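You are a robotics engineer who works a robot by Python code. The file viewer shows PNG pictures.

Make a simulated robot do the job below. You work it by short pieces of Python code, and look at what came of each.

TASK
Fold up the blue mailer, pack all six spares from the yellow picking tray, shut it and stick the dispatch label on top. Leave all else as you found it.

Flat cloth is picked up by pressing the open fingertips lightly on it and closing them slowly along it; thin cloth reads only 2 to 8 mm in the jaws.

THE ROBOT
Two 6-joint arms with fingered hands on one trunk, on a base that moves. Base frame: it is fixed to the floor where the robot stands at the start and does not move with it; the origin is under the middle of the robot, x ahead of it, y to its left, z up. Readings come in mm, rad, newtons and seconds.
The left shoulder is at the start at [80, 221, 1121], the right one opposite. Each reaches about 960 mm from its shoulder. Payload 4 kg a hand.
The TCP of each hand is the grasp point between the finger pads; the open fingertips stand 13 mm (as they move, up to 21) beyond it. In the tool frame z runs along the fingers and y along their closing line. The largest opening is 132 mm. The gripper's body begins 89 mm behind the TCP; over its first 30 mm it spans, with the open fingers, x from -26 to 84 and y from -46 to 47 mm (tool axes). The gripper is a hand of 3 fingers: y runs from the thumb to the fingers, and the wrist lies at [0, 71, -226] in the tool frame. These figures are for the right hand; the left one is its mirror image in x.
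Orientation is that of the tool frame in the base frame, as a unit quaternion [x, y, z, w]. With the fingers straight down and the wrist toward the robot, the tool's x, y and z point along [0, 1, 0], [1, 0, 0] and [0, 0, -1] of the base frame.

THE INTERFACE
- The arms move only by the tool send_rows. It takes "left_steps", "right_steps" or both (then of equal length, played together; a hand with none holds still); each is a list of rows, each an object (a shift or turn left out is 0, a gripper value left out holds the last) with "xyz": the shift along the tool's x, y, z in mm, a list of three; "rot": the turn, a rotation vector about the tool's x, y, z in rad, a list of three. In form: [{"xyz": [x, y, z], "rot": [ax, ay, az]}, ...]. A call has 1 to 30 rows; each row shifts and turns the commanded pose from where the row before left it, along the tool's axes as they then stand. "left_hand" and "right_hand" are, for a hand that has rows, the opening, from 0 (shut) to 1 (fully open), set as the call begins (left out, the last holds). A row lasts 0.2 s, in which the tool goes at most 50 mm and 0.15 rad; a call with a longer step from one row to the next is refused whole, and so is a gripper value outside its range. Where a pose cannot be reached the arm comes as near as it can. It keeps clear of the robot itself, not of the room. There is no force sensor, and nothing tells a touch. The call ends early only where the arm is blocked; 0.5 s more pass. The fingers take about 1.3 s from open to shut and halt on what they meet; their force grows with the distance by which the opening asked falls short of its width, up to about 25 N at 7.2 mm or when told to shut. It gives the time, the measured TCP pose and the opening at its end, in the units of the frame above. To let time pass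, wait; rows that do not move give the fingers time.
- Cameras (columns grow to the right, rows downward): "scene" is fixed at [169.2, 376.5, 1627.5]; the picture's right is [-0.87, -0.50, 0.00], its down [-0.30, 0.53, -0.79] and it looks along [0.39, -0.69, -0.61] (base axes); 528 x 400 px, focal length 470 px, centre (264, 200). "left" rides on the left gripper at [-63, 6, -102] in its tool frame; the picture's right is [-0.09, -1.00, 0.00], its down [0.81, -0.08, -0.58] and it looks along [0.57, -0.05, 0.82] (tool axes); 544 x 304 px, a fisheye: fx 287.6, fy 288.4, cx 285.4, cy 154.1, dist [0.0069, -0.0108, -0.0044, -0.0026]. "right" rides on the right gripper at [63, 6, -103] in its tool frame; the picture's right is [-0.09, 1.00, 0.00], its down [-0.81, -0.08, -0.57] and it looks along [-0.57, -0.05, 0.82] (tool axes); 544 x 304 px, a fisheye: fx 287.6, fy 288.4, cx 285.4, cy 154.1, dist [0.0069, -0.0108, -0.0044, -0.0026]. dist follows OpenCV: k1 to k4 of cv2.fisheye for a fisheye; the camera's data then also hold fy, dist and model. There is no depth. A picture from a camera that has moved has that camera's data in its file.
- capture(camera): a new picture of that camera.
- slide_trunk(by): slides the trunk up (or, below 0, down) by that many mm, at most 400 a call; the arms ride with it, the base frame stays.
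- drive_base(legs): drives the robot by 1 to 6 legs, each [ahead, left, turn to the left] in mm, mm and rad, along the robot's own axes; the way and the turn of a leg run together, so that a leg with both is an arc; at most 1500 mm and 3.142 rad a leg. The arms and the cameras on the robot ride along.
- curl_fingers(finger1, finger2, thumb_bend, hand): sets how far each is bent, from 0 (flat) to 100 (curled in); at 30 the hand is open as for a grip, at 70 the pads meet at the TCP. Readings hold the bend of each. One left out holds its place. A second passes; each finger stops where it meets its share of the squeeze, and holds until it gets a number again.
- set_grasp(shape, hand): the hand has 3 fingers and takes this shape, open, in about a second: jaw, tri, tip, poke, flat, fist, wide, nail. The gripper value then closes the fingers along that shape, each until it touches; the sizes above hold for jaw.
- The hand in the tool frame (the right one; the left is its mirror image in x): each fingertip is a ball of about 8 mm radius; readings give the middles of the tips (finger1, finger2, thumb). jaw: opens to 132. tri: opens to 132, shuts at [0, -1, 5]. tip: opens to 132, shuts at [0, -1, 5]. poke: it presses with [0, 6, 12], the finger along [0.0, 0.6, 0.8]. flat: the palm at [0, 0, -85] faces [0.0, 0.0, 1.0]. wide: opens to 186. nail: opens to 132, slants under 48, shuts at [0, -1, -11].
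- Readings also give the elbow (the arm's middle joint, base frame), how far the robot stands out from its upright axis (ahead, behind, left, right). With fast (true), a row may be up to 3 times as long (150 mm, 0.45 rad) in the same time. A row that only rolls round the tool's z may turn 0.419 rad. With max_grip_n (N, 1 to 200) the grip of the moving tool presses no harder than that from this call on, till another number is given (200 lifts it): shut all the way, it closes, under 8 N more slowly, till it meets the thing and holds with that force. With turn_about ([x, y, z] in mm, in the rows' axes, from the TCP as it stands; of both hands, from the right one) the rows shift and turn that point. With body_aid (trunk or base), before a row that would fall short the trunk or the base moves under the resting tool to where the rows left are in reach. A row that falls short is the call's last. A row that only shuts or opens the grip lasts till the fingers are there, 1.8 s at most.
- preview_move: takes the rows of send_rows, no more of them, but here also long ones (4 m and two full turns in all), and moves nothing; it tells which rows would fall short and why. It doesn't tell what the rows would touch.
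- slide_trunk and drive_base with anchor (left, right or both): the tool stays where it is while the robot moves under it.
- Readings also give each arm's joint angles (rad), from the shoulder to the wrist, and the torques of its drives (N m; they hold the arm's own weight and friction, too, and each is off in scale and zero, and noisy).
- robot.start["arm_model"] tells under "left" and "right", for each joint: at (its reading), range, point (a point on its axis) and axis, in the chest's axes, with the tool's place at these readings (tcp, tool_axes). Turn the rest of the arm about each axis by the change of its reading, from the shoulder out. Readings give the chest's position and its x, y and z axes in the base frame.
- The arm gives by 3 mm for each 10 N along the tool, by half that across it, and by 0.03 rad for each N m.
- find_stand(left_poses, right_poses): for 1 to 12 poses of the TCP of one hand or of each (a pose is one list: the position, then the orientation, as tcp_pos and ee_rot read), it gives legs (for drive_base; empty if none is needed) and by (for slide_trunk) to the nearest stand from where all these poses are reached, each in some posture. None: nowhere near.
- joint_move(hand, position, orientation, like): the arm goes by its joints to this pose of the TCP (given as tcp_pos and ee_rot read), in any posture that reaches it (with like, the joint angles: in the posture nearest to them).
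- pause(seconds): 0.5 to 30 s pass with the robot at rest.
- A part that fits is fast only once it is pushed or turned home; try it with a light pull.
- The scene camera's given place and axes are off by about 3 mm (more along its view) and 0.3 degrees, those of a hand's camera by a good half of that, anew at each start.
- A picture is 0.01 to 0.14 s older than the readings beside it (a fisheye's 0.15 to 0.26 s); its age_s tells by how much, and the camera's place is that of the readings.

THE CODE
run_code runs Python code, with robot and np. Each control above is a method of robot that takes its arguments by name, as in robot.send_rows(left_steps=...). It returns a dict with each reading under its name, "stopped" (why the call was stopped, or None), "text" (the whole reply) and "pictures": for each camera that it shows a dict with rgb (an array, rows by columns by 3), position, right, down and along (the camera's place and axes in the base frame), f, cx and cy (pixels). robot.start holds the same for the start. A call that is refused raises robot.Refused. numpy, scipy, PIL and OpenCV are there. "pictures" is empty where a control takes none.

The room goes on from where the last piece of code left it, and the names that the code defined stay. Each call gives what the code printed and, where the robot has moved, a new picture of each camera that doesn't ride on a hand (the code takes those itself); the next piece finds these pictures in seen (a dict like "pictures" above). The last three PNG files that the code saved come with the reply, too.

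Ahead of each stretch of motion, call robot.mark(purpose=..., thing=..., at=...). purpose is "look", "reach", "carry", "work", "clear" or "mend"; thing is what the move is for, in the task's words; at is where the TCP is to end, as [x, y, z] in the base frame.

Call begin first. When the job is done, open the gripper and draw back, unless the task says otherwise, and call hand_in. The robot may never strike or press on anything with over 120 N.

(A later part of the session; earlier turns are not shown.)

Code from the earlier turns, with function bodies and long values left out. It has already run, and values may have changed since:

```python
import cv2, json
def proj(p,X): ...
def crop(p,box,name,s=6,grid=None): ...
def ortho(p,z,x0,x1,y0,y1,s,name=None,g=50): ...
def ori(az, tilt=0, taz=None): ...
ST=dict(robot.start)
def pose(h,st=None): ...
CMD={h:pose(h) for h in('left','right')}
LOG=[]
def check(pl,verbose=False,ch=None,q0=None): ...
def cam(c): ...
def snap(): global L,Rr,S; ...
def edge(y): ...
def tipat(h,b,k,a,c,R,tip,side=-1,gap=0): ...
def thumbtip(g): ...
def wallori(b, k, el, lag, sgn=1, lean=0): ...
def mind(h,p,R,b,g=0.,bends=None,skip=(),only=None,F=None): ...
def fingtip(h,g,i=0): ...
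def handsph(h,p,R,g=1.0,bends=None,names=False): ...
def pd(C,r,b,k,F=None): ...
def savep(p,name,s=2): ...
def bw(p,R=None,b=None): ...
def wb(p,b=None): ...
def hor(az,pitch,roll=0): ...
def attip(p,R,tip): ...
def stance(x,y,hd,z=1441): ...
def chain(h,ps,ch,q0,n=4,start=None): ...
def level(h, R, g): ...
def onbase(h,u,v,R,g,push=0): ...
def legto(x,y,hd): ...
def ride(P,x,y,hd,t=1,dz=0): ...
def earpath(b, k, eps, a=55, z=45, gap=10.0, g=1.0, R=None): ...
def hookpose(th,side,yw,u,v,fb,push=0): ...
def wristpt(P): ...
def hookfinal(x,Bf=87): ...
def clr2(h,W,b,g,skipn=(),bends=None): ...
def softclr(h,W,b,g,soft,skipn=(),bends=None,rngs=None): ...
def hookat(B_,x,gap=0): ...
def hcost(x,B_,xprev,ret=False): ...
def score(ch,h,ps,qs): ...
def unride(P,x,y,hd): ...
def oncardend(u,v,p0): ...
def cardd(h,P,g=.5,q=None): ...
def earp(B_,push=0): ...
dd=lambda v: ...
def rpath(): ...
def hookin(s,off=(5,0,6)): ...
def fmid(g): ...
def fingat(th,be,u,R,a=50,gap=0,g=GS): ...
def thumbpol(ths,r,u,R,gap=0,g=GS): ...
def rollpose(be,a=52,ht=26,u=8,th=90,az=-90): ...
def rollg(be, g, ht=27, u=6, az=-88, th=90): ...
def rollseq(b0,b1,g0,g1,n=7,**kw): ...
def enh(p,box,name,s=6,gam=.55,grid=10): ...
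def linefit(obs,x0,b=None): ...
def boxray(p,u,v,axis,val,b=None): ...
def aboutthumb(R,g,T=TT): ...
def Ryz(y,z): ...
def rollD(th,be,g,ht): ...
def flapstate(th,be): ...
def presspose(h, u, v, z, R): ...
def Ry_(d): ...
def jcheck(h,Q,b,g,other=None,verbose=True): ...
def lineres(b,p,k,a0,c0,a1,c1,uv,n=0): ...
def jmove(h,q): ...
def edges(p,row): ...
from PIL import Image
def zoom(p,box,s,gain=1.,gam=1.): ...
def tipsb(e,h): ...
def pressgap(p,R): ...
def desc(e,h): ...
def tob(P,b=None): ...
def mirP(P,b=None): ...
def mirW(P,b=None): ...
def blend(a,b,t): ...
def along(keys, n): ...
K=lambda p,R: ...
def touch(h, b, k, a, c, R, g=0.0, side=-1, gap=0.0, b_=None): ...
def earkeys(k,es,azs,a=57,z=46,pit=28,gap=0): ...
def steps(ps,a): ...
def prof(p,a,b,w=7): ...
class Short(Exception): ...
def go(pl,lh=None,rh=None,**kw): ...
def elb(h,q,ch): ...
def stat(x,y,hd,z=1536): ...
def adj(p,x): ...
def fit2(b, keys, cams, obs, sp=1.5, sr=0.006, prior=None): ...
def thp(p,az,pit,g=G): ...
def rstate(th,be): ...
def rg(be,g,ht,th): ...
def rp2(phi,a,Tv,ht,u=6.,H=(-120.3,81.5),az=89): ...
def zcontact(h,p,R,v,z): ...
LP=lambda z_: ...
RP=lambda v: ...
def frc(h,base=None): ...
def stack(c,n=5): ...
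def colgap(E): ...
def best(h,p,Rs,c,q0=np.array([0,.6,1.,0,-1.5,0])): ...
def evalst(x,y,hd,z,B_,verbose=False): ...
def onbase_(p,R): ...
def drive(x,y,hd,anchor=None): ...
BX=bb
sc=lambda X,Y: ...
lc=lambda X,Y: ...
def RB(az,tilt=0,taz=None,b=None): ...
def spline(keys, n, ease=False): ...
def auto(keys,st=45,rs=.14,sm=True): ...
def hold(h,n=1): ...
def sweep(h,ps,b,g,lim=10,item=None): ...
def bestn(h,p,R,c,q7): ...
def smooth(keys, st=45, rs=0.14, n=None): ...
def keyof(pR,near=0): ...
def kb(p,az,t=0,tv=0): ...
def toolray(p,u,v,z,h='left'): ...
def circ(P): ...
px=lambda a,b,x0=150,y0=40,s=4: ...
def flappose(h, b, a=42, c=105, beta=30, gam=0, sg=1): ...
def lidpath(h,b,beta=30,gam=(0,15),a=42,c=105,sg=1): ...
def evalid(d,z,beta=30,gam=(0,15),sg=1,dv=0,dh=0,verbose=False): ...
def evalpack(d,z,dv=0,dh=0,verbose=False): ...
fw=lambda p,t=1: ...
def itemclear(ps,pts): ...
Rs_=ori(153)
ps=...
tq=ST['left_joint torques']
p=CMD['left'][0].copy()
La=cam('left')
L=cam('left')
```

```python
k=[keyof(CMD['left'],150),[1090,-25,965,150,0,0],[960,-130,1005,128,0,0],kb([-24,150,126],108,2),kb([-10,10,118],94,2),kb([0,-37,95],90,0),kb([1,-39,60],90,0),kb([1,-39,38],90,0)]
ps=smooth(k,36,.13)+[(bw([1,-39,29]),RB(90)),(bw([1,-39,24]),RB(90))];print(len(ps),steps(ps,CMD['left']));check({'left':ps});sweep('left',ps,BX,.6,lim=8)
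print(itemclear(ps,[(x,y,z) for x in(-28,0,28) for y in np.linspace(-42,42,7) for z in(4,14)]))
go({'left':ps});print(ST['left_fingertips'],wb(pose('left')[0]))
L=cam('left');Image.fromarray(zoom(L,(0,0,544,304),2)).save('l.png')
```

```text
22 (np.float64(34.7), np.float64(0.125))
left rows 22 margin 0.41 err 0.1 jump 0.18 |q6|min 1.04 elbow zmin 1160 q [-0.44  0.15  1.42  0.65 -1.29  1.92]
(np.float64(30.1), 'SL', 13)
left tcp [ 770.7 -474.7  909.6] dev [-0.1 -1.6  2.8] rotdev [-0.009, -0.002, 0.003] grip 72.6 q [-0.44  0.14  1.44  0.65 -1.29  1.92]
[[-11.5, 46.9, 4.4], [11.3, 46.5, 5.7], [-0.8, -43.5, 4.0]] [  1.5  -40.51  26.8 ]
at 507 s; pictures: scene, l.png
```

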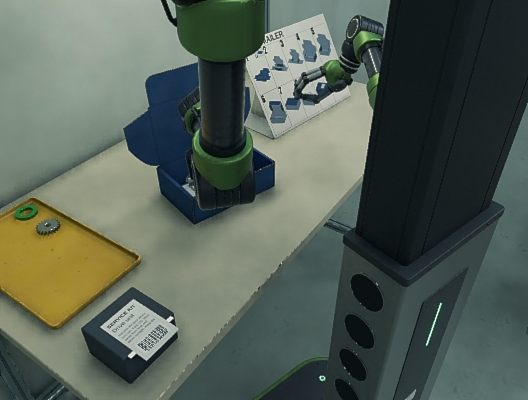

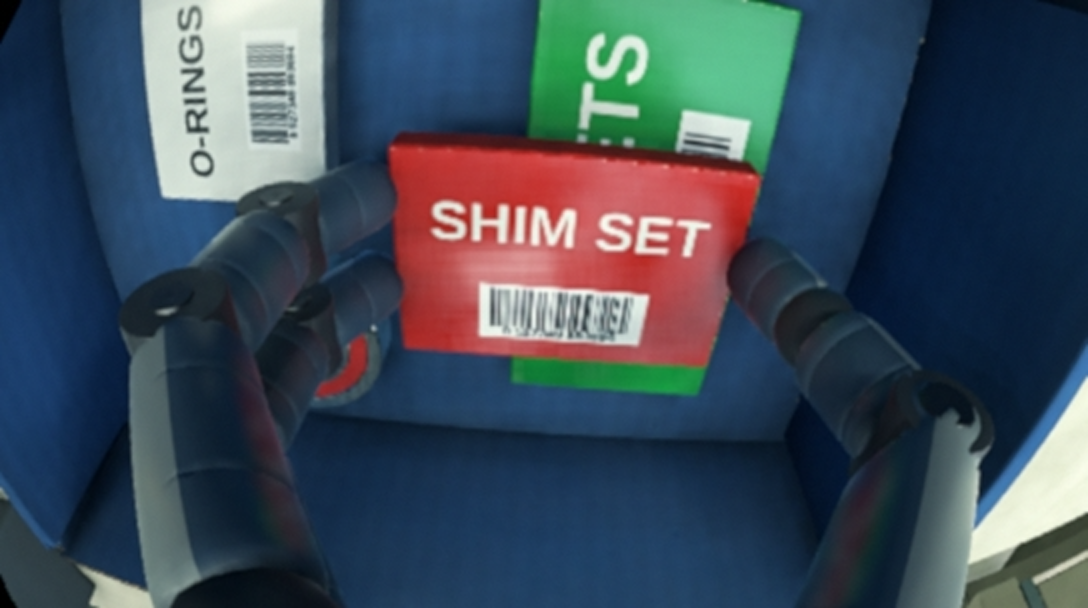

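```python
robot.mark(purpose='clear',thing='shim set',at=bw([-6,-25,112]).round().tolist())
p,R=CMD['left'];go({'left':[(p+[0,0,-1],R)]*3},lh=.63)
k=[keyof(CMD['left'],70),kb([1,-38,65],90),kb([-8,-20,114],95,2),kb([-20,150,128],122,3),[970,-170,1000,142,0,0],[1042,-108,970,158,0,0],[1049,-101,945,160,0,0]]
ps=smooth(k,45,.145);print(len(ps),steps(ps,CMD['left']));check({'left':ps});sweep('left',ps,BX,.63,lim=8)
robot.mark(purpose='reach',thing='gear',at=[1050,-101,897])
go({'left':ps})
snap();Image.fromarray(zoom(L,(0,0,544,304),2)).save('l.png')
ortho(L,894,990,1190,-170,-40,5,'o.png',g=20)
```

```text
left tcp [ 772.  -474.4  909.6] dev [ 1.2 -1.3  3.8] rotdev [-0.009, -0.002, 0.003] grip 82.4 q [-0.44  0.14  1.44  0.65 -1.29  1.92]
14 (np.float64(44.4), np.float64(0.143))
left rows 14 margin 0.32 err 0.0 jump 0.18 |q6|min 0.99 elbow zmin 1159 q [ 0.4   0.29  1.34  0.29 -0.99  2.68]
left tcp [1049.5 -102.5  947.2] dev [ 0.5 -1.5  2.2] rotdev [-0.012, -0.004, 0.005] grip 82.8 q [ 0.41  0.28  1.36  0.3  -1.    2.69]
at 512 s; pictures: scene, l.png, o.png
```

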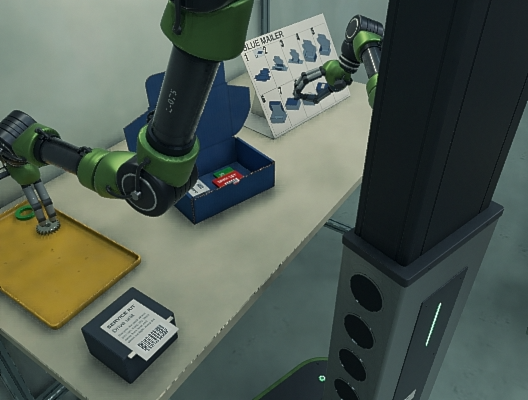

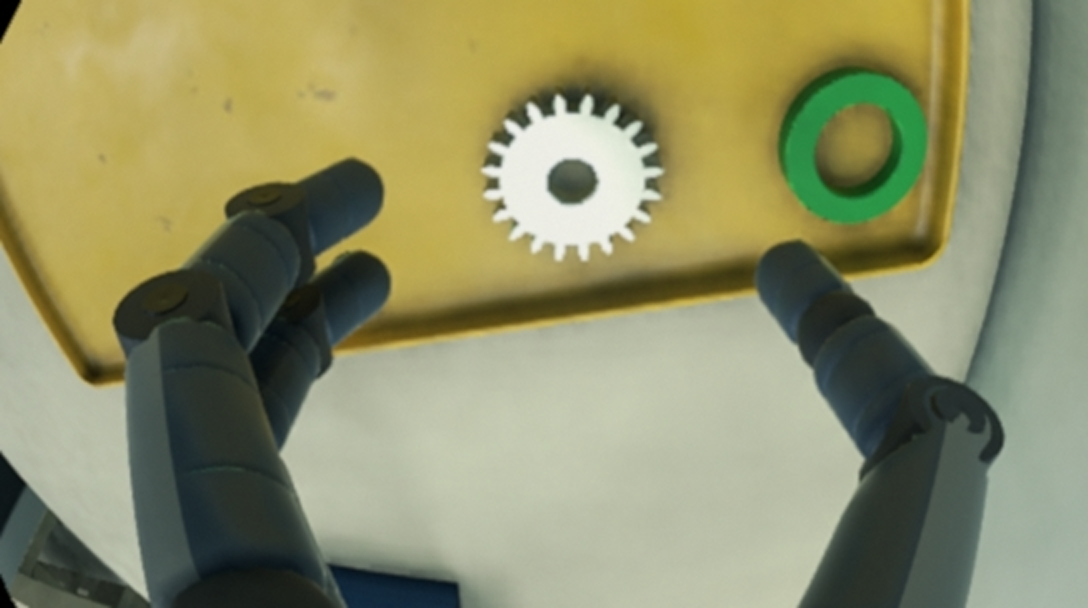

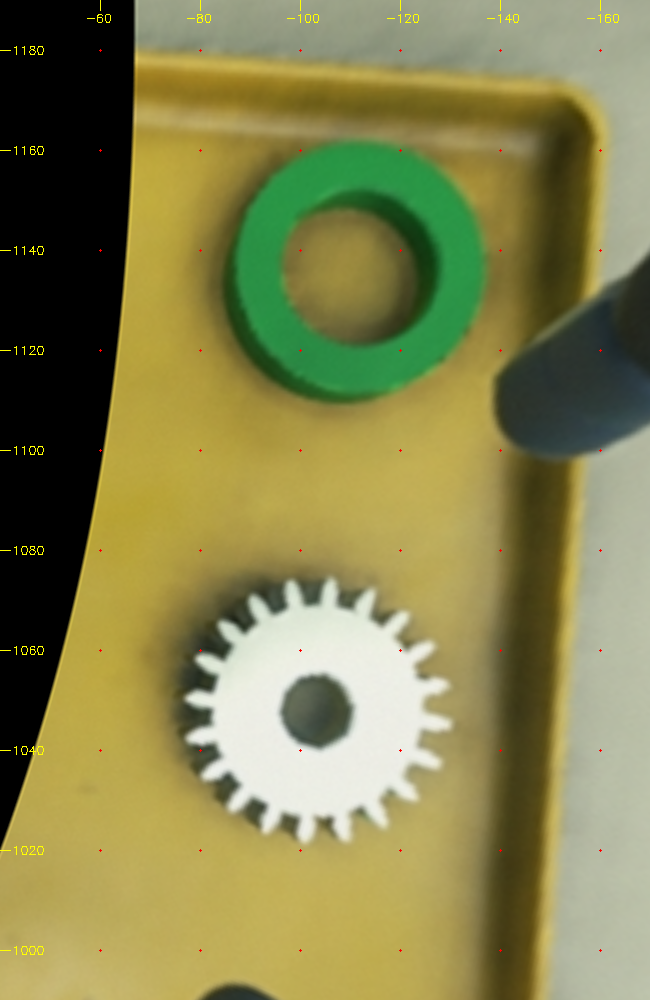

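```python
Rs_=ori(160)
ps=[(np.array([1048,-101.5,926.]),Rs_),(np.array([1048,-102,910.]),Rs_)]+[(np.array([1048,-102,z]),Rs_) for z in(901,897,894.5)]
check({'left':ps});tq=ST['left_joint torques'];go({'left':ps},lh=.5)
print(ST['left_fingertips'],ST['left_joint torques'],tq)
L=cam('left');Image.fromarray(zoom(L,(100,0,544,260),3)).save('l.png')
```

```text
left rows 5 margin 0.34 err 0.0 jump 0.08 |q6|min 0.84 elbow zmin 1189 q [ 0.4   0.31  1.17  0.32 -0.84  2.63]
left tcp [1047.3 -100.4  898.1] dev [-0.7  1.6  3.6] rotdev [-0.008, 0.001, 0.004] grip 66.6 q [ 0.4   0.3   1.2   0.33 -0.85  2.63]
[[-12.1, 40.9, 5.6], [11.8, 40.9, 4.7], [0.4, -41.9, 4.3]] [0.19, 11.22, 0.91, 5.23, -0.07, 0.32, 0.02] [0.03, 13.9, 0.57, 7.29, 0.06, 0.49, -0.03]
at 513 s; pictures: scene, l.png
```

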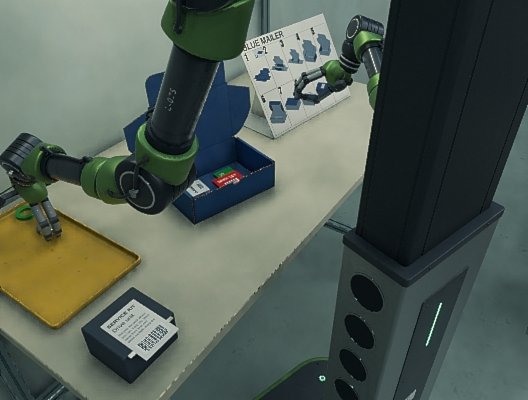

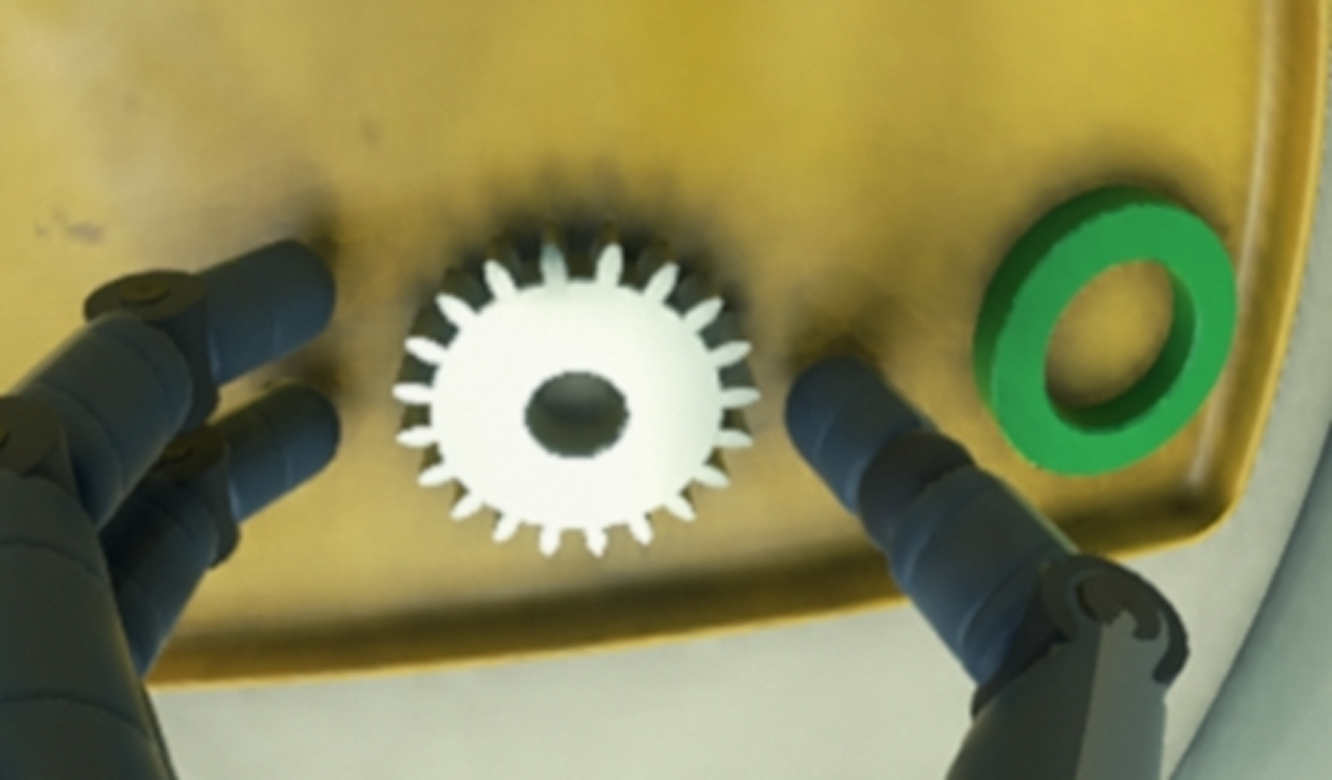

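```python
Lring=L
p=CMD['left'][0].copy()
go({'left':[(p+[0,-.5,0],Rs_)]*6},lh=0,max_grip_n=10);print(ST['left_fingertips']);La=cam('left')
robot.mark(purpose='carry',thing='gear',at=bw([0,-44,35]).round().tolist())
go({'left':[(p+[0,0,7],Rs_),(p+[0,0,15],Rs_),(p+[0,0,25],Rs_)]});print(ST['left_fingertips'])
L=cam('left');Image.fromarray(np.hstack([zoom(La,(190,50,400,210),4),zoom(L,(190,50,400,210),4)])).save('l.png')
```

```text
left tcp [1047.  -100.5  898.2] dev [-1.   2.   3.7] rotdev [-0.007, -0.0, 0.005] grip 52.2 q [ 0.4   0.3   1.19  0.33 -0.86  2.63]
[[-11.9, 30.9, 5.4], [12.2, 32.0, 5.2], [0.9, -37.6, 4.3]]
left tcp [1046.7 -101.6  919.5] dev [-1.3  0.4  0. ] rotdev [-0.011, -0.005, 0.004] grip 4.1 q [ 0.4   0.28  1.28  0.32 -0.92  2.66]
[[-11.3, 6.9, 5.4], [12.4, 10.9, 5.1], [-0.2, -12.8, 3.8]]
at 517 s; pictures: scene, l.png
```

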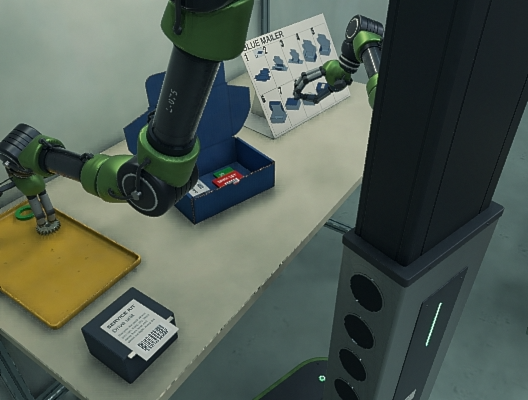

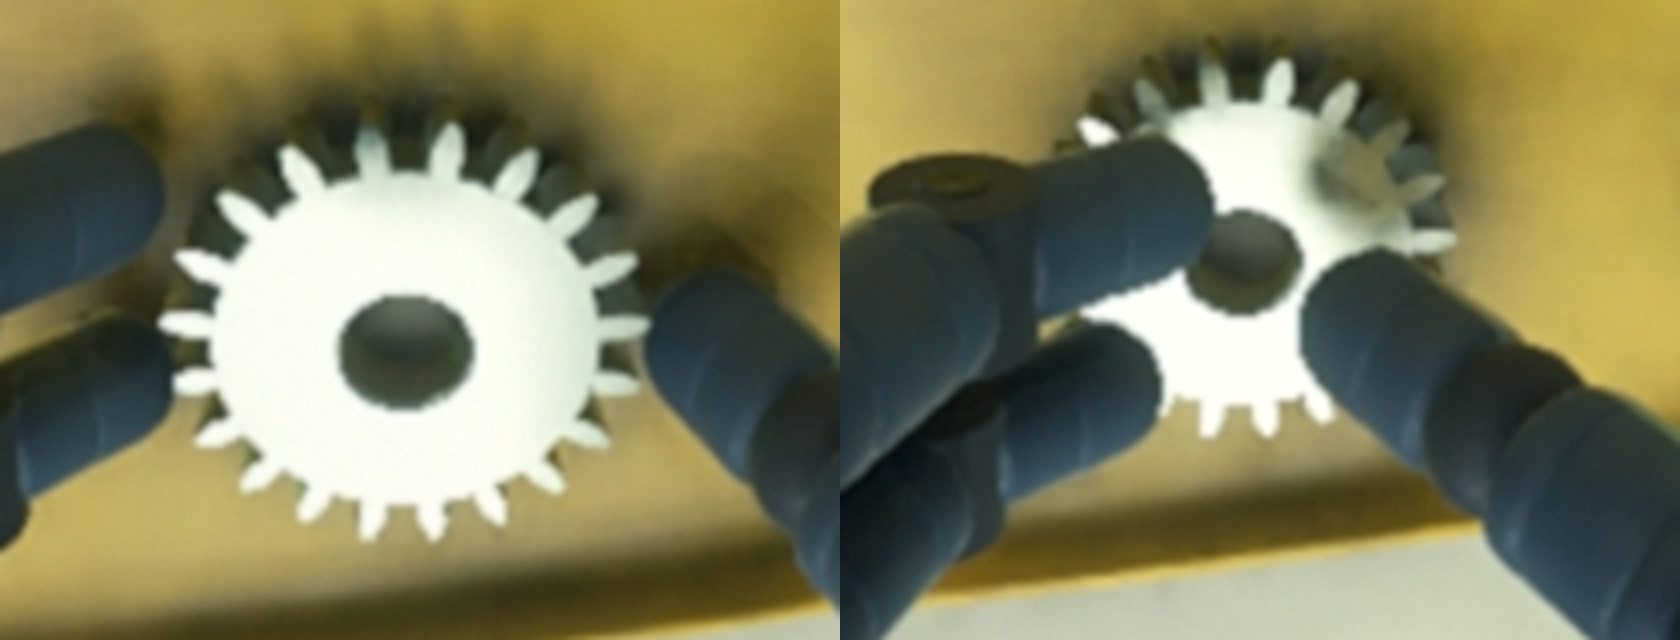

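```python
robot.mark(purpose='mend',thing='gear',at=[1047,-104,897])
ps=[(np.array([1047,y,z],float),Rs_) for y,z in((-103,919),(-104,918),(-105,915),(-105.5,909),(-105.5,901),(-105.5,897),(-105.5,896))]
go({'left':ps},lh=.48);print(ST['left_fingertips'],ST['left_joint torques'])
go(hold('left'),lh=0,max_grip_n=10);print(ST['left_fingertips'],ST['left_joint torques'],ST['time'])
La=cam('left');Image.fromarray(zoom(La,(190,50,400,210),5)).save('l.png')
```

```text
left tcp [1046.4 -104.1  898.1] dev [-0.6  1.4  2.1] rotdev [-0.008, -0.003, 0.004] grip 62.6 q [ 0.4   0.29  1.21  0.33 -0.85  2.64]
[[-12.2, 39.2, 5.3], [12.6, 39.9, 4.8], [0.0, -40.4, 3.8]] [-0.04, 11.94, 0.58, 5.83, 0.0, 0.25, -0.04]
left tcp [1045.7 -105.2  898.6] dev [-1.3  0.3  2.6] rotdev [-0.008, 0.001, 0.004] grip 48.5 q [ 0.4   0.29  1.21  0.32 -0.86  2.64]
[[-12.1, 29.4, 5.1], [11.8, 30.3, 5.1], [0.3, -34.1, 3.6]] [0.28, 12.44, 0.98, 6.98, 0.24, 0.64, -0.12] 521.1
at 521 s; pictures: scene, l.png
```

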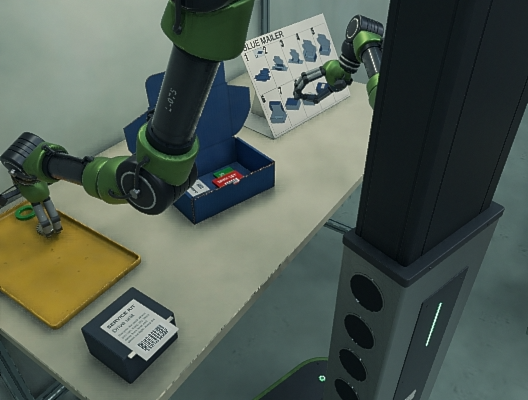

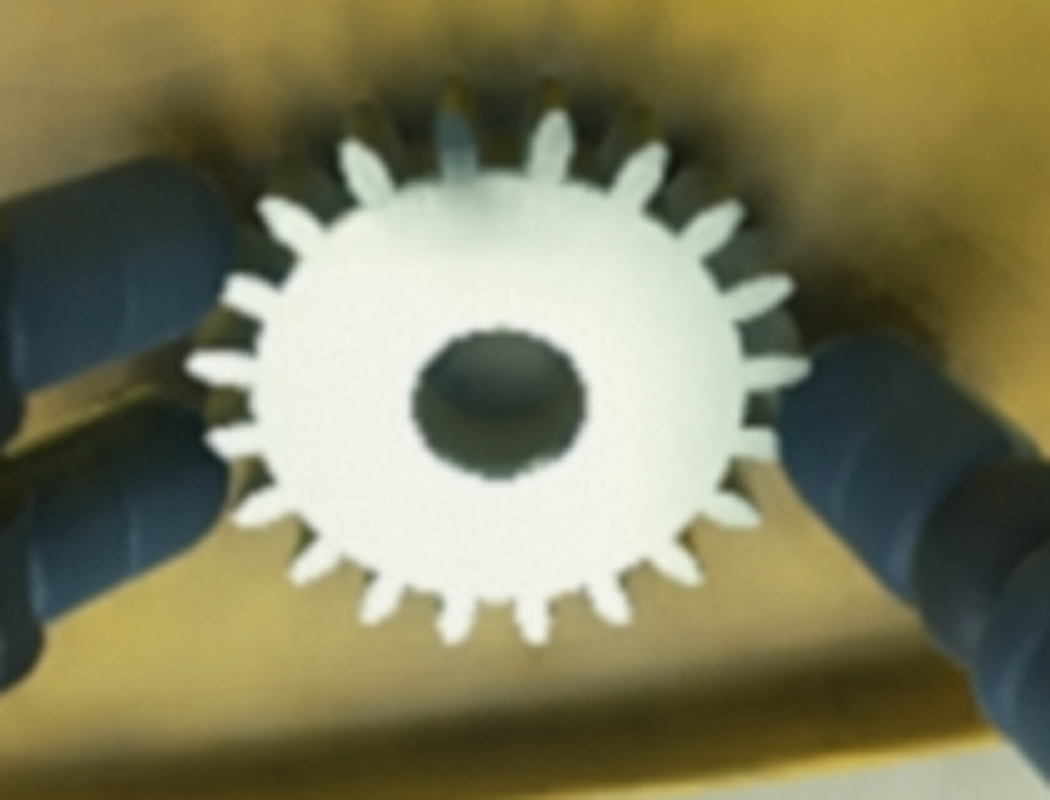

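```python
robot.mark(purpose='carry',thing='gear',at=bw([0,-44,35]).round().tolist())
p=CMD['left'][0].copy()
go({'left':[(p+[0,0,z],Rs_) for z in(3,8,16,25)]});print(ST['left_fingertips'])
L=cam('left');Image.fromarray(np.hstack([zoom(La,(190,50,400,210),4),zoom(L,(190,50,400,210),4)])).save('l.png')
```

```text
left tcp [1046.8 -106.   921.4] dev [-0.2 -0.5  0.4] rotdev [-0.012, -0.004, 0.004] grip 48.1 q [ 0.4   0.27  1.29  0.31 -0.92  2.67]
[[-12.1, 29.4, 4.8], [11.8, 30.3, 5.1], [0.5, -34.0, 4.5]]
at 523 s; pictures: scene, l.png
```

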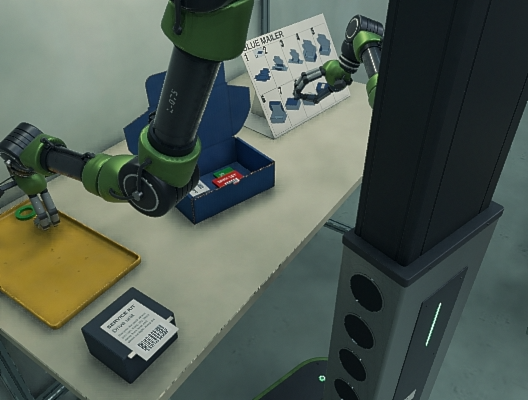

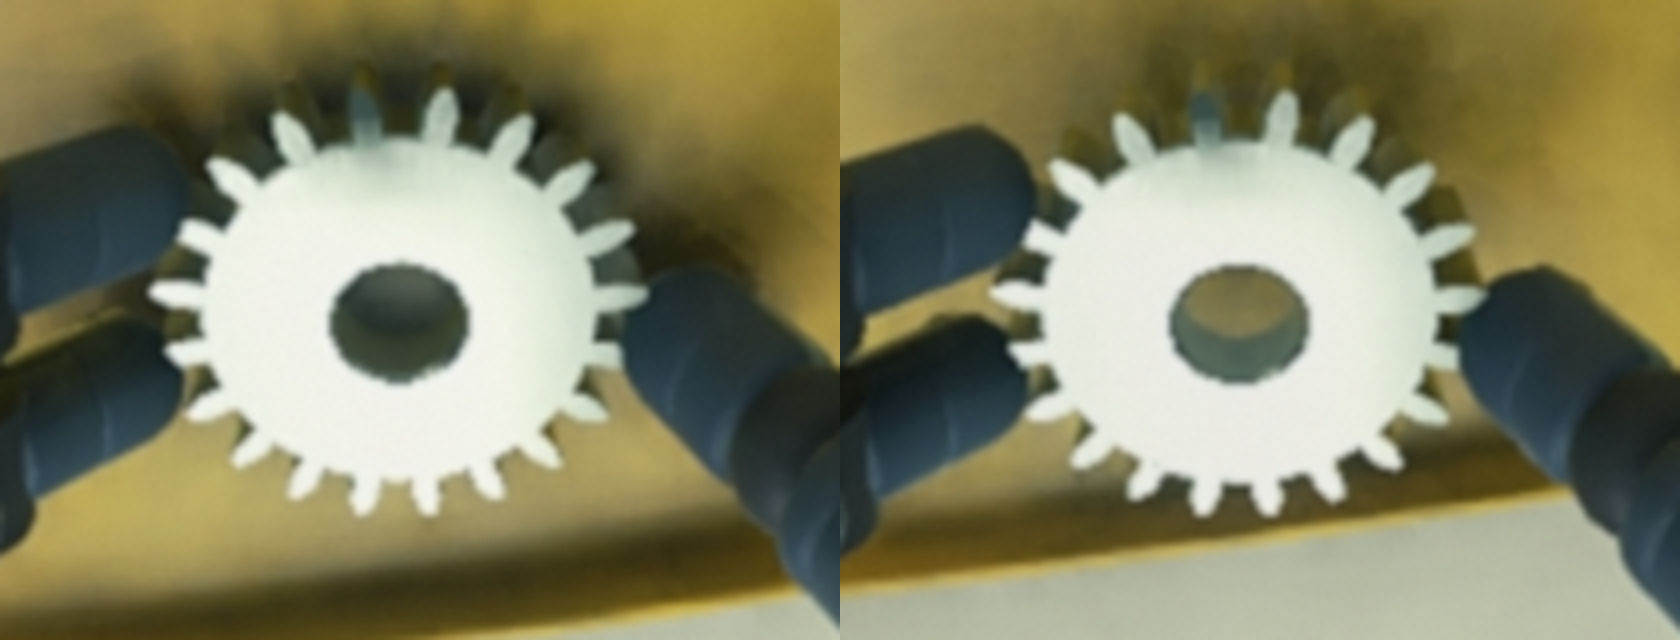

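```python
k=[keyof(CMD['left'],150),[1038,-115,965,158,0,0],[930,-170,1005,130,0,0],kb([-24,150,126],110,2),kb([-10,10,118],96,2),kb([1,-42,97],92,0),kb([2,-45,68],92,0),kb([2,-45,47],92,0)]
ps=smooth(k,34,.125)+[(bw([2,-45,38]),RB(92)),(bw([2,-45,33]),RB(92))];print(len(ps),steps(ps,CMD['left']));check({'left':ps});sweep('left',ps,BX,.4,lim=8)
go({'left':ps});print(ST['left_fingertips'],wb(pose('left')[0]),ST['left_joint torques'])
L=cam('left');Image.fromarray(zoom(L,(0,0,544,304),2)).save('l.png')
```

```text
21 (np.float64(33.4), np.float64(0.123))
left rows 21 margin 0.31 err 0.0 jump 0.13 |q6|min 1.02 elbow zmin 1159 q [-0.46  0.15  1.44  0.63 -1.28  1.98]
left tcp [ 770.9 -479.8  919.1] dev [ 1.4 -0.7  3.3] rotdev [-0.011, -0.006, 0.004] grip 47.6 q [-0.45  0.14  1.47  0.64 -1.28  1.98]
[[-12.1, 29.4, 4.8], [11.8, 30.3, 5.1], [0.5, -34.0, 4.5]] [  3.53 -45.2   36.3 ] [0.65, 11.58, 0.67, 8.46, 0.52, 0.29, -0.08]
at 528 s; pictures: scene, l.png
```

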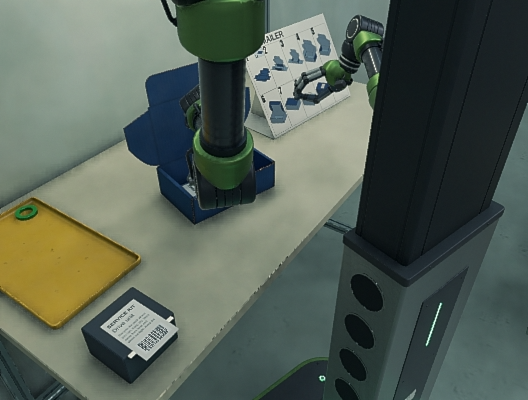

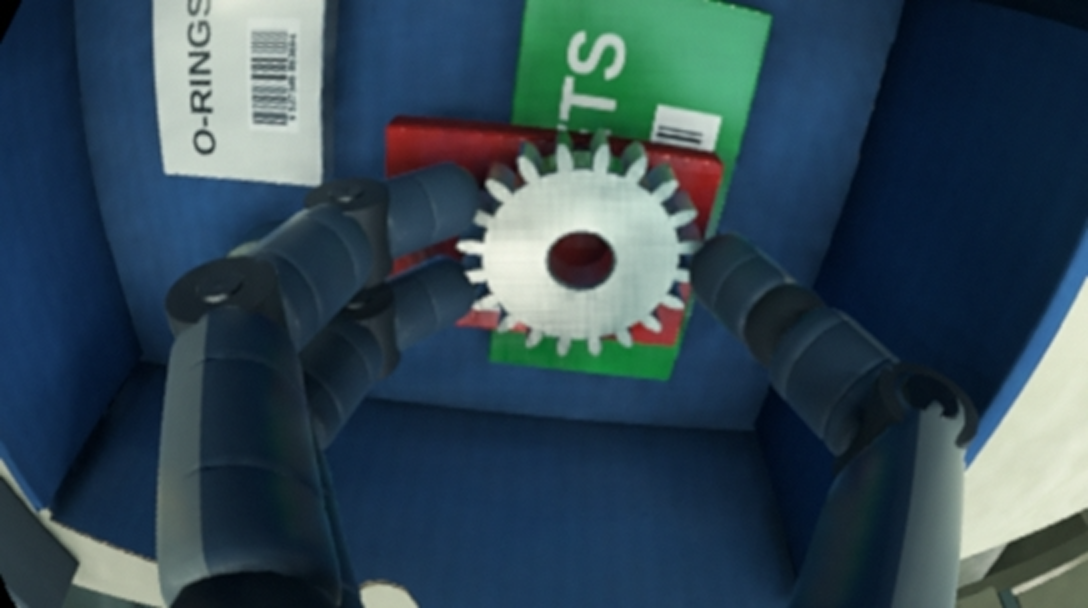

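```python
robot.mark(purpose='clear',thing='gear',at=bw([-6,-25,112]).round().tolist())
p,R=CMD['left'];go({'left':[(p+[0,0,-.7],R)]*3},lh=.47)
k=[keyof(CMD['left'],70),kb([2,-44,70],92),kb([-8,-20,114],96,2),kb([-18,150,128],120,3),[1000,-165,1000,138,0,0],[1112,-108,965,149,0,0],[1119,-103,935,150,0,0]]
ps=smooth(k,45,.145);print(len(ps),steps(ps,CMD['left']));check({'left':ps});sweep('left',ps,BX,.47,lim=8)
robot.mark(purpose='reach',thing='green ring',at=[1120,-102,897])
go({'left':ps[:1]});go({'left':ps[1:]},lh=.15)
snap();Image.fromarray(zoom(L,(0,0,544,304),2)).save('l.png')
ortho(L,893,1070,1190,-170,-60,6,'o.png',g=10)
```

```text
left tcp [ 771.1 -479.4  919.6] dev [ 1.6 -0.3  4.5] rotdev [-0.011, -0.004, 0.004] grip 61.7 q [-0.45  0.14  1.47  0.64 -1.28  1.98]
15 (np.float64(43.7), np.float64(0.141))
left rows 15 margin 0.54 err 0.0 jump 0.23 |q6|min 0.90 elbow zmin 1160 q [ 0.41  0.55  0.91  0.46 -0.9   2.39]
left tcp [ 771.4 -477.3  960.9] dev [1.5 0.  2.2] rotdev [-0.011, -0.005, 0.003] grip 61.7 q [-0.45  0.14  1.6   0.62 -1.39  2.05]
left tcp [1118.5 -100.7  933.6] dev [-0.5  2.3 -1.4] rotdev [-0.011, -0.004, 0.003] grip 18.7 q [ 0.42  0.53  0.94  0.47 -0.91  2.39]
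at 534 s; pictures: scene, l.png, o.png
```

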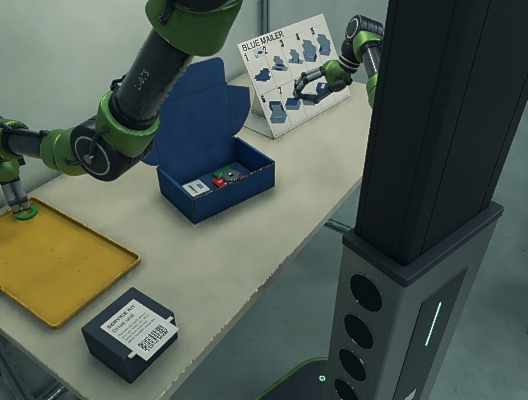

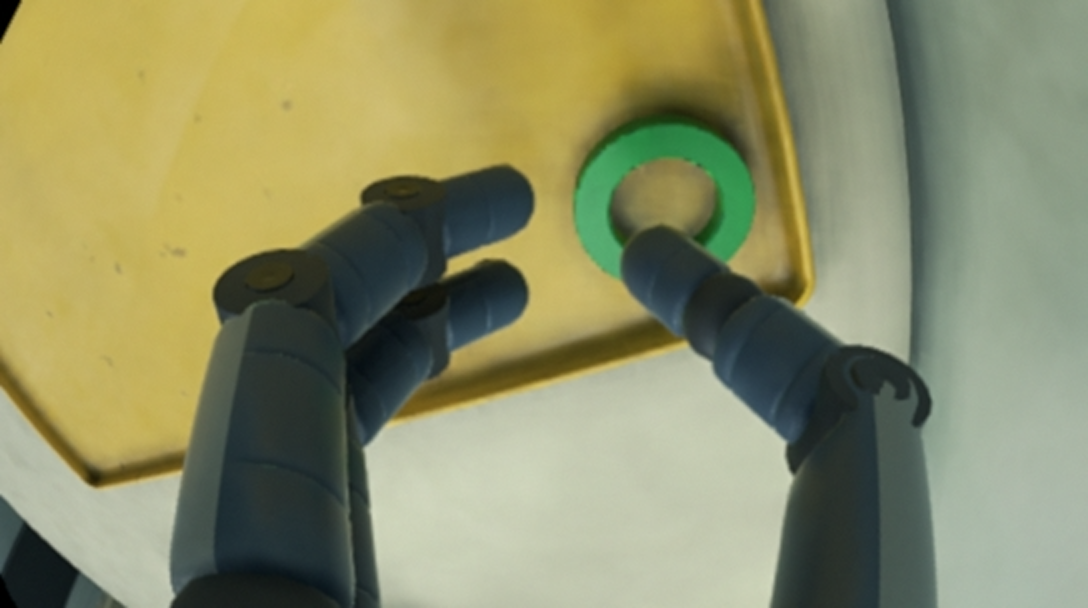

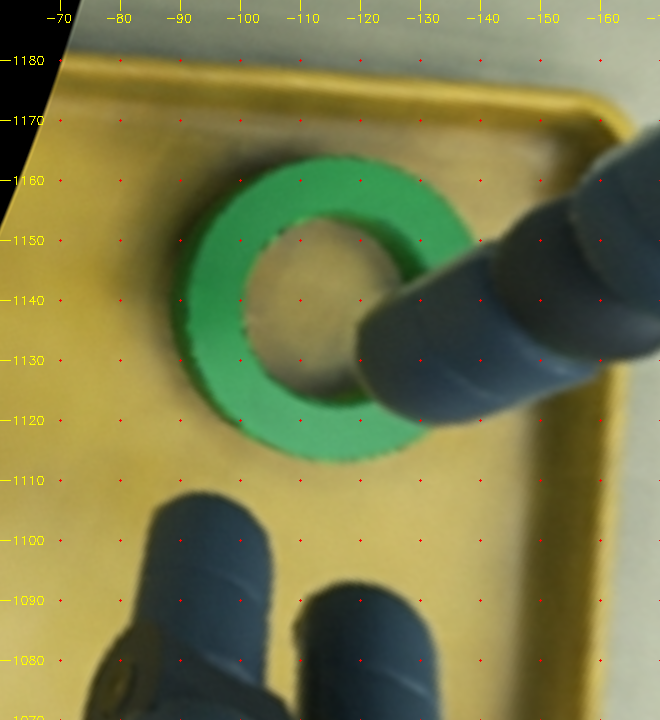

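```python
Rs_=ori(150)
go({'left':[(np.array([1120.5,-108,921.]),Rs_),(np.array([1121,-109.5,910.]),Rs_)]})
L=cam('left');P,R=pose('left')
im=zoom(L,(200,40,440,210),5)
for t in ST['left_fingertips']:
    for zz,col in((0,(255,0,0)),(1,(255,0,255))):
        X=P+R@np.array(t)
        if zz:X[2]=893
        C=X+8*np.stack([np.cos(np.linspace(0,6.3,30)),np.sin(np.linspace(0,6.3,30)),np.zeros(30)],1)
        cv2.polylines(im,[((proj(L,C)-[199.5,39.5])*5).round().astype(np.int32)],True,col,1)
Image.fromarray(im).save('l.png')
```

```text
left tcp [1119.6 -108.6  909.7] dev [-1.4  0.9 -0.3] rotdev [-0.011, -0.004, 0.003] grip 18.7 q [ 0.41  0.56  0.81  0.5  -0.82  2.35]
at 535 s; pictures: scene, l.png
```

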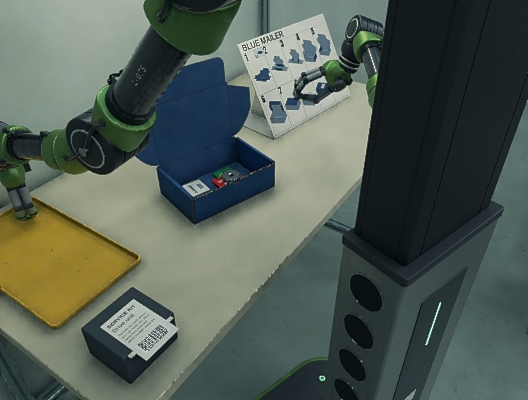

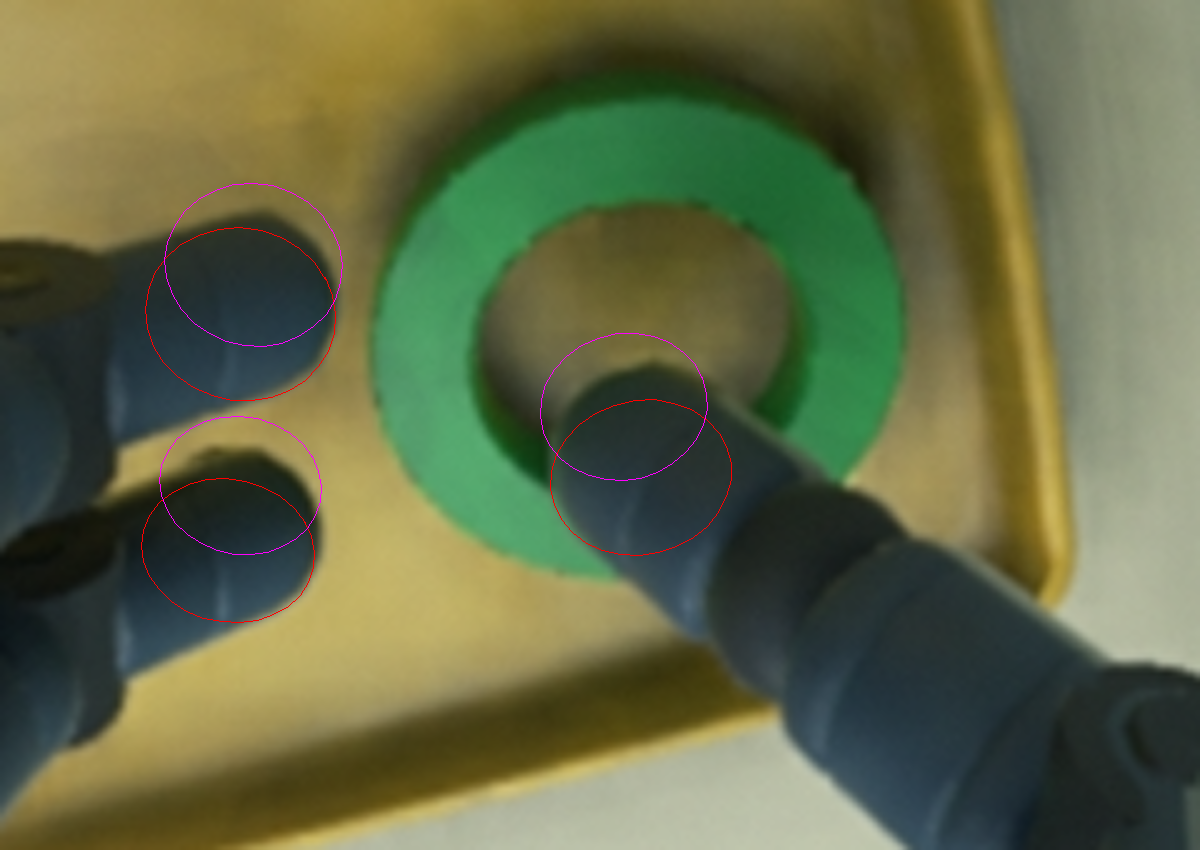

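```python
go({'left':[(np.array(p),Rs_) for p in([1123,-105.8,907.],[1123,-105.8,901],[1123,-105.8,897],[1123,-105.8,895.5])]});print(ST['left_fingertips'],ST['left_joint torques'],LOG[-2]['left_joint torques'])
La=cam('left');Image.fromarray(zoom(La,(200,40,440,210),5)).save('l.png')
```

```text
left tcp [1123.9 -105.2  900. ] dev [0.9 0.6 4.5] rotdev [-0.007, 0.0, 0.003] grip 19.2 q [ 0.41  0.6   0.71  0.53 -0.76  2.29]
[[-12.7, 17.3, 5.2], [11.9, 17.4, 5.4], [-0.2, -18.6, 4.1]] [-1.02, 16.11, 0.97, 5.28, 0.23, 0.24, -0.06] [0.64, 19.14, 0.95, 7.55, 0.28, 0.52, -0.11]
at 536 s; pictures: scene, l.png
```

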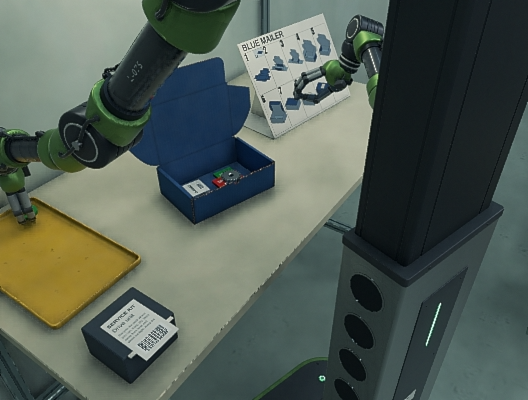

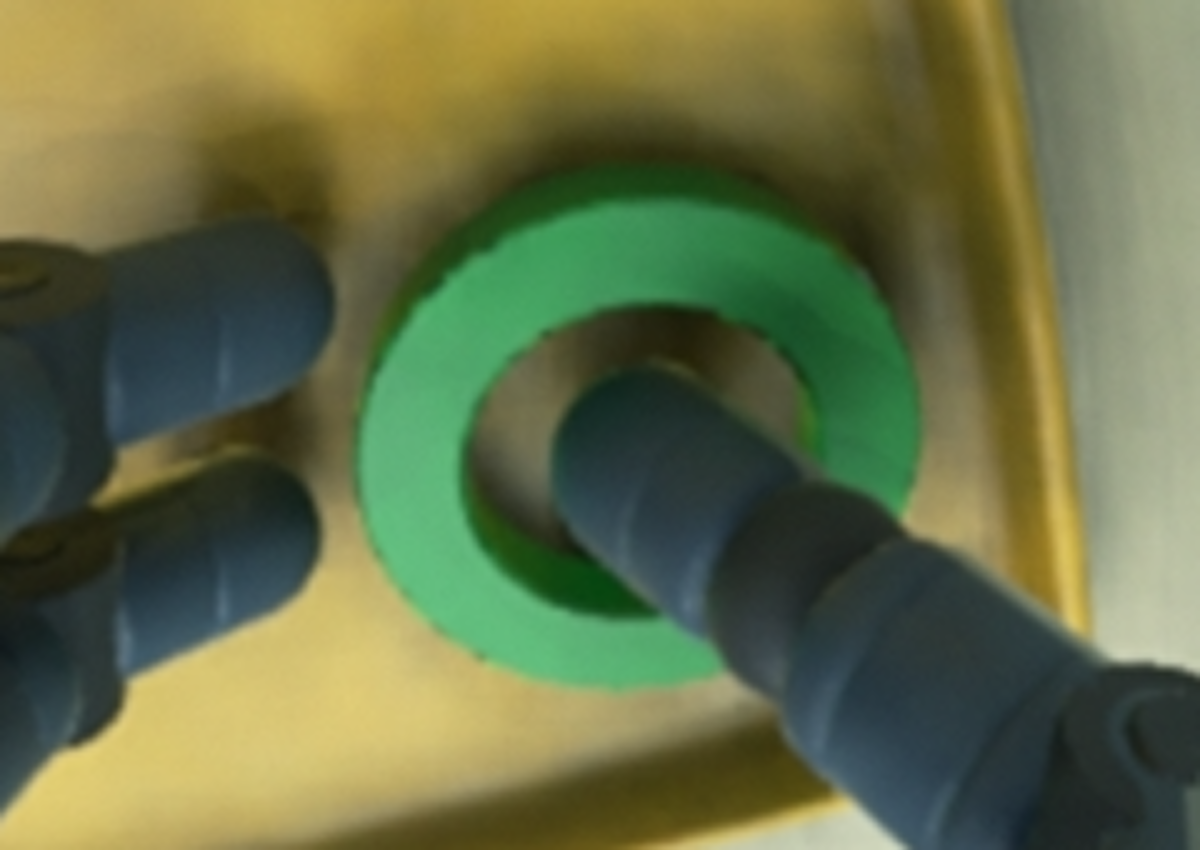

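```python
p=CMD['left'][0]+[0,0,1.2];go({'left':[(p,Rs_)]*7},lh=0,max_grip_n=8);print(ST['left_fingertips'],ST['left_joint torques'])
La=cam('left');Image.fromarray(zoom(La,(200,40,440,210),5)).save('l.png')
```

```text
left tcp [1124.1 -105.6  899.5] dev [1.1 0.2 2.8] rotdev [-0.008, -0.002, 0.003] grip 5.7 q [ 0.41  0.6   0.71  0.53 -0.76  2.29]
[[-11.8, 10.1, 5.2], [11.4, 10.2, 4.8], [0.2, -9.5, 3.6]] [0.51, 16.27, 0.75, 6.28, 0.08, 0.11, -0.03]
at 538 s; pictures: scene, l.png
```

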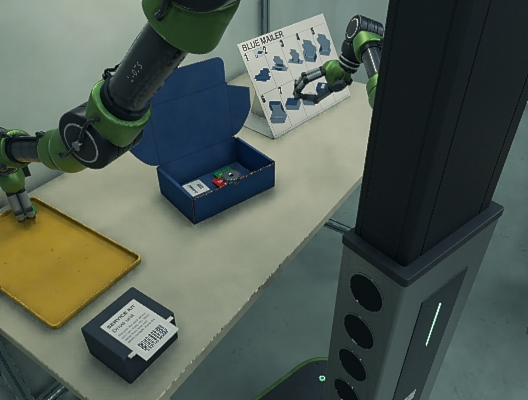

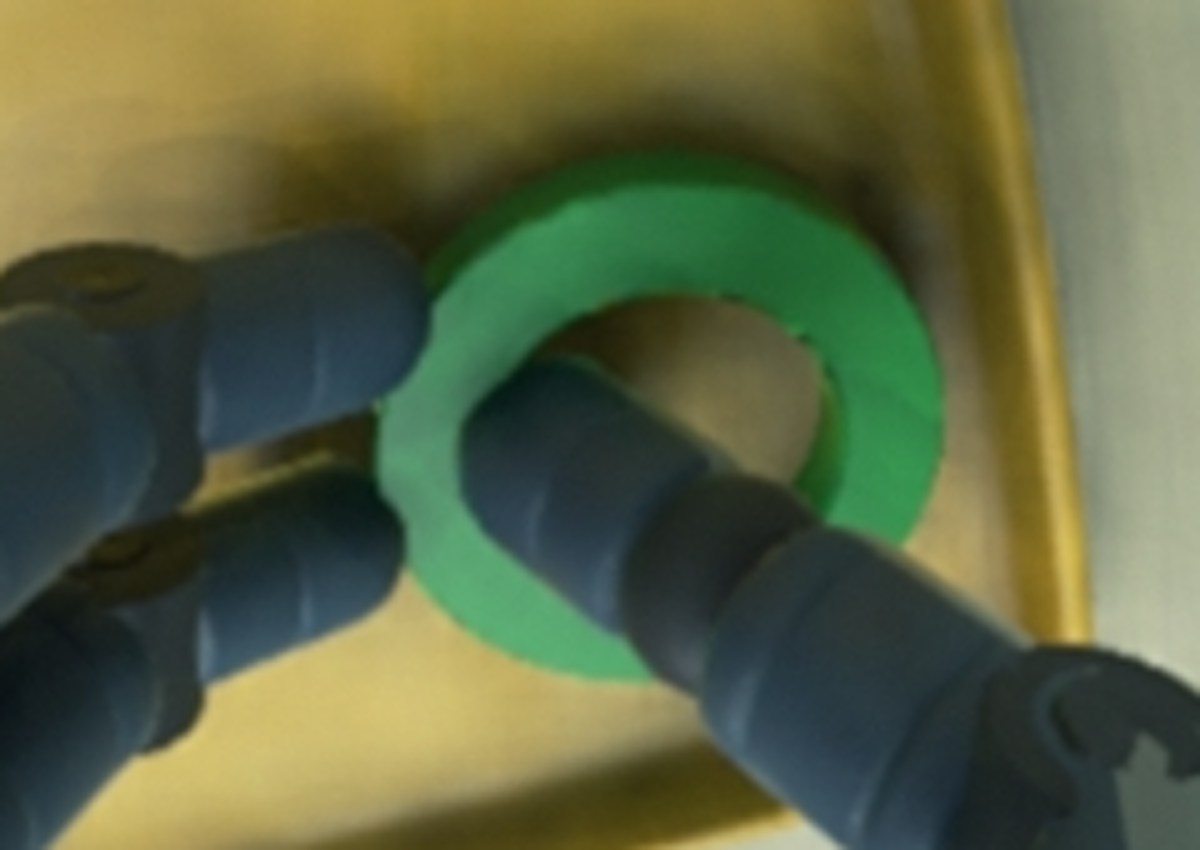

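```python
robot.mark(purpose='carry',thing='green ring',at=bw([-25,20,16]).round().tolist())
p=CMD['left'][0].copy()
go({'left':[(p+[-dx,dx,z],Rs_) for dx,z in((0,3),(0,9),(1,17),(2,27))]});print(ST['left_fingertips'])
snap();Image.fromarray(np.hstack([zoom(La,(220,40,420,210),4),zoom(L,(220,40,420,210),4)])).save('l.png')
crop(S,(150,140,290,240),'b.png',8,10)
```

```text
left tcp [1121.  -103.9  923.7] dev [ 0.  -0.1  0. ] rotdev [-0.01, 0.001, 0.0] grip 0.1 q [ 0.42  0.55  0.88  0.48 -0.87  2.37]
[[-11.9, 6.5, 4.9], [11.9, 4.4, 5.1], [-0.2, -8.1, 4.9]]
at 539 s; pictures: scene, l.png, b.png
```

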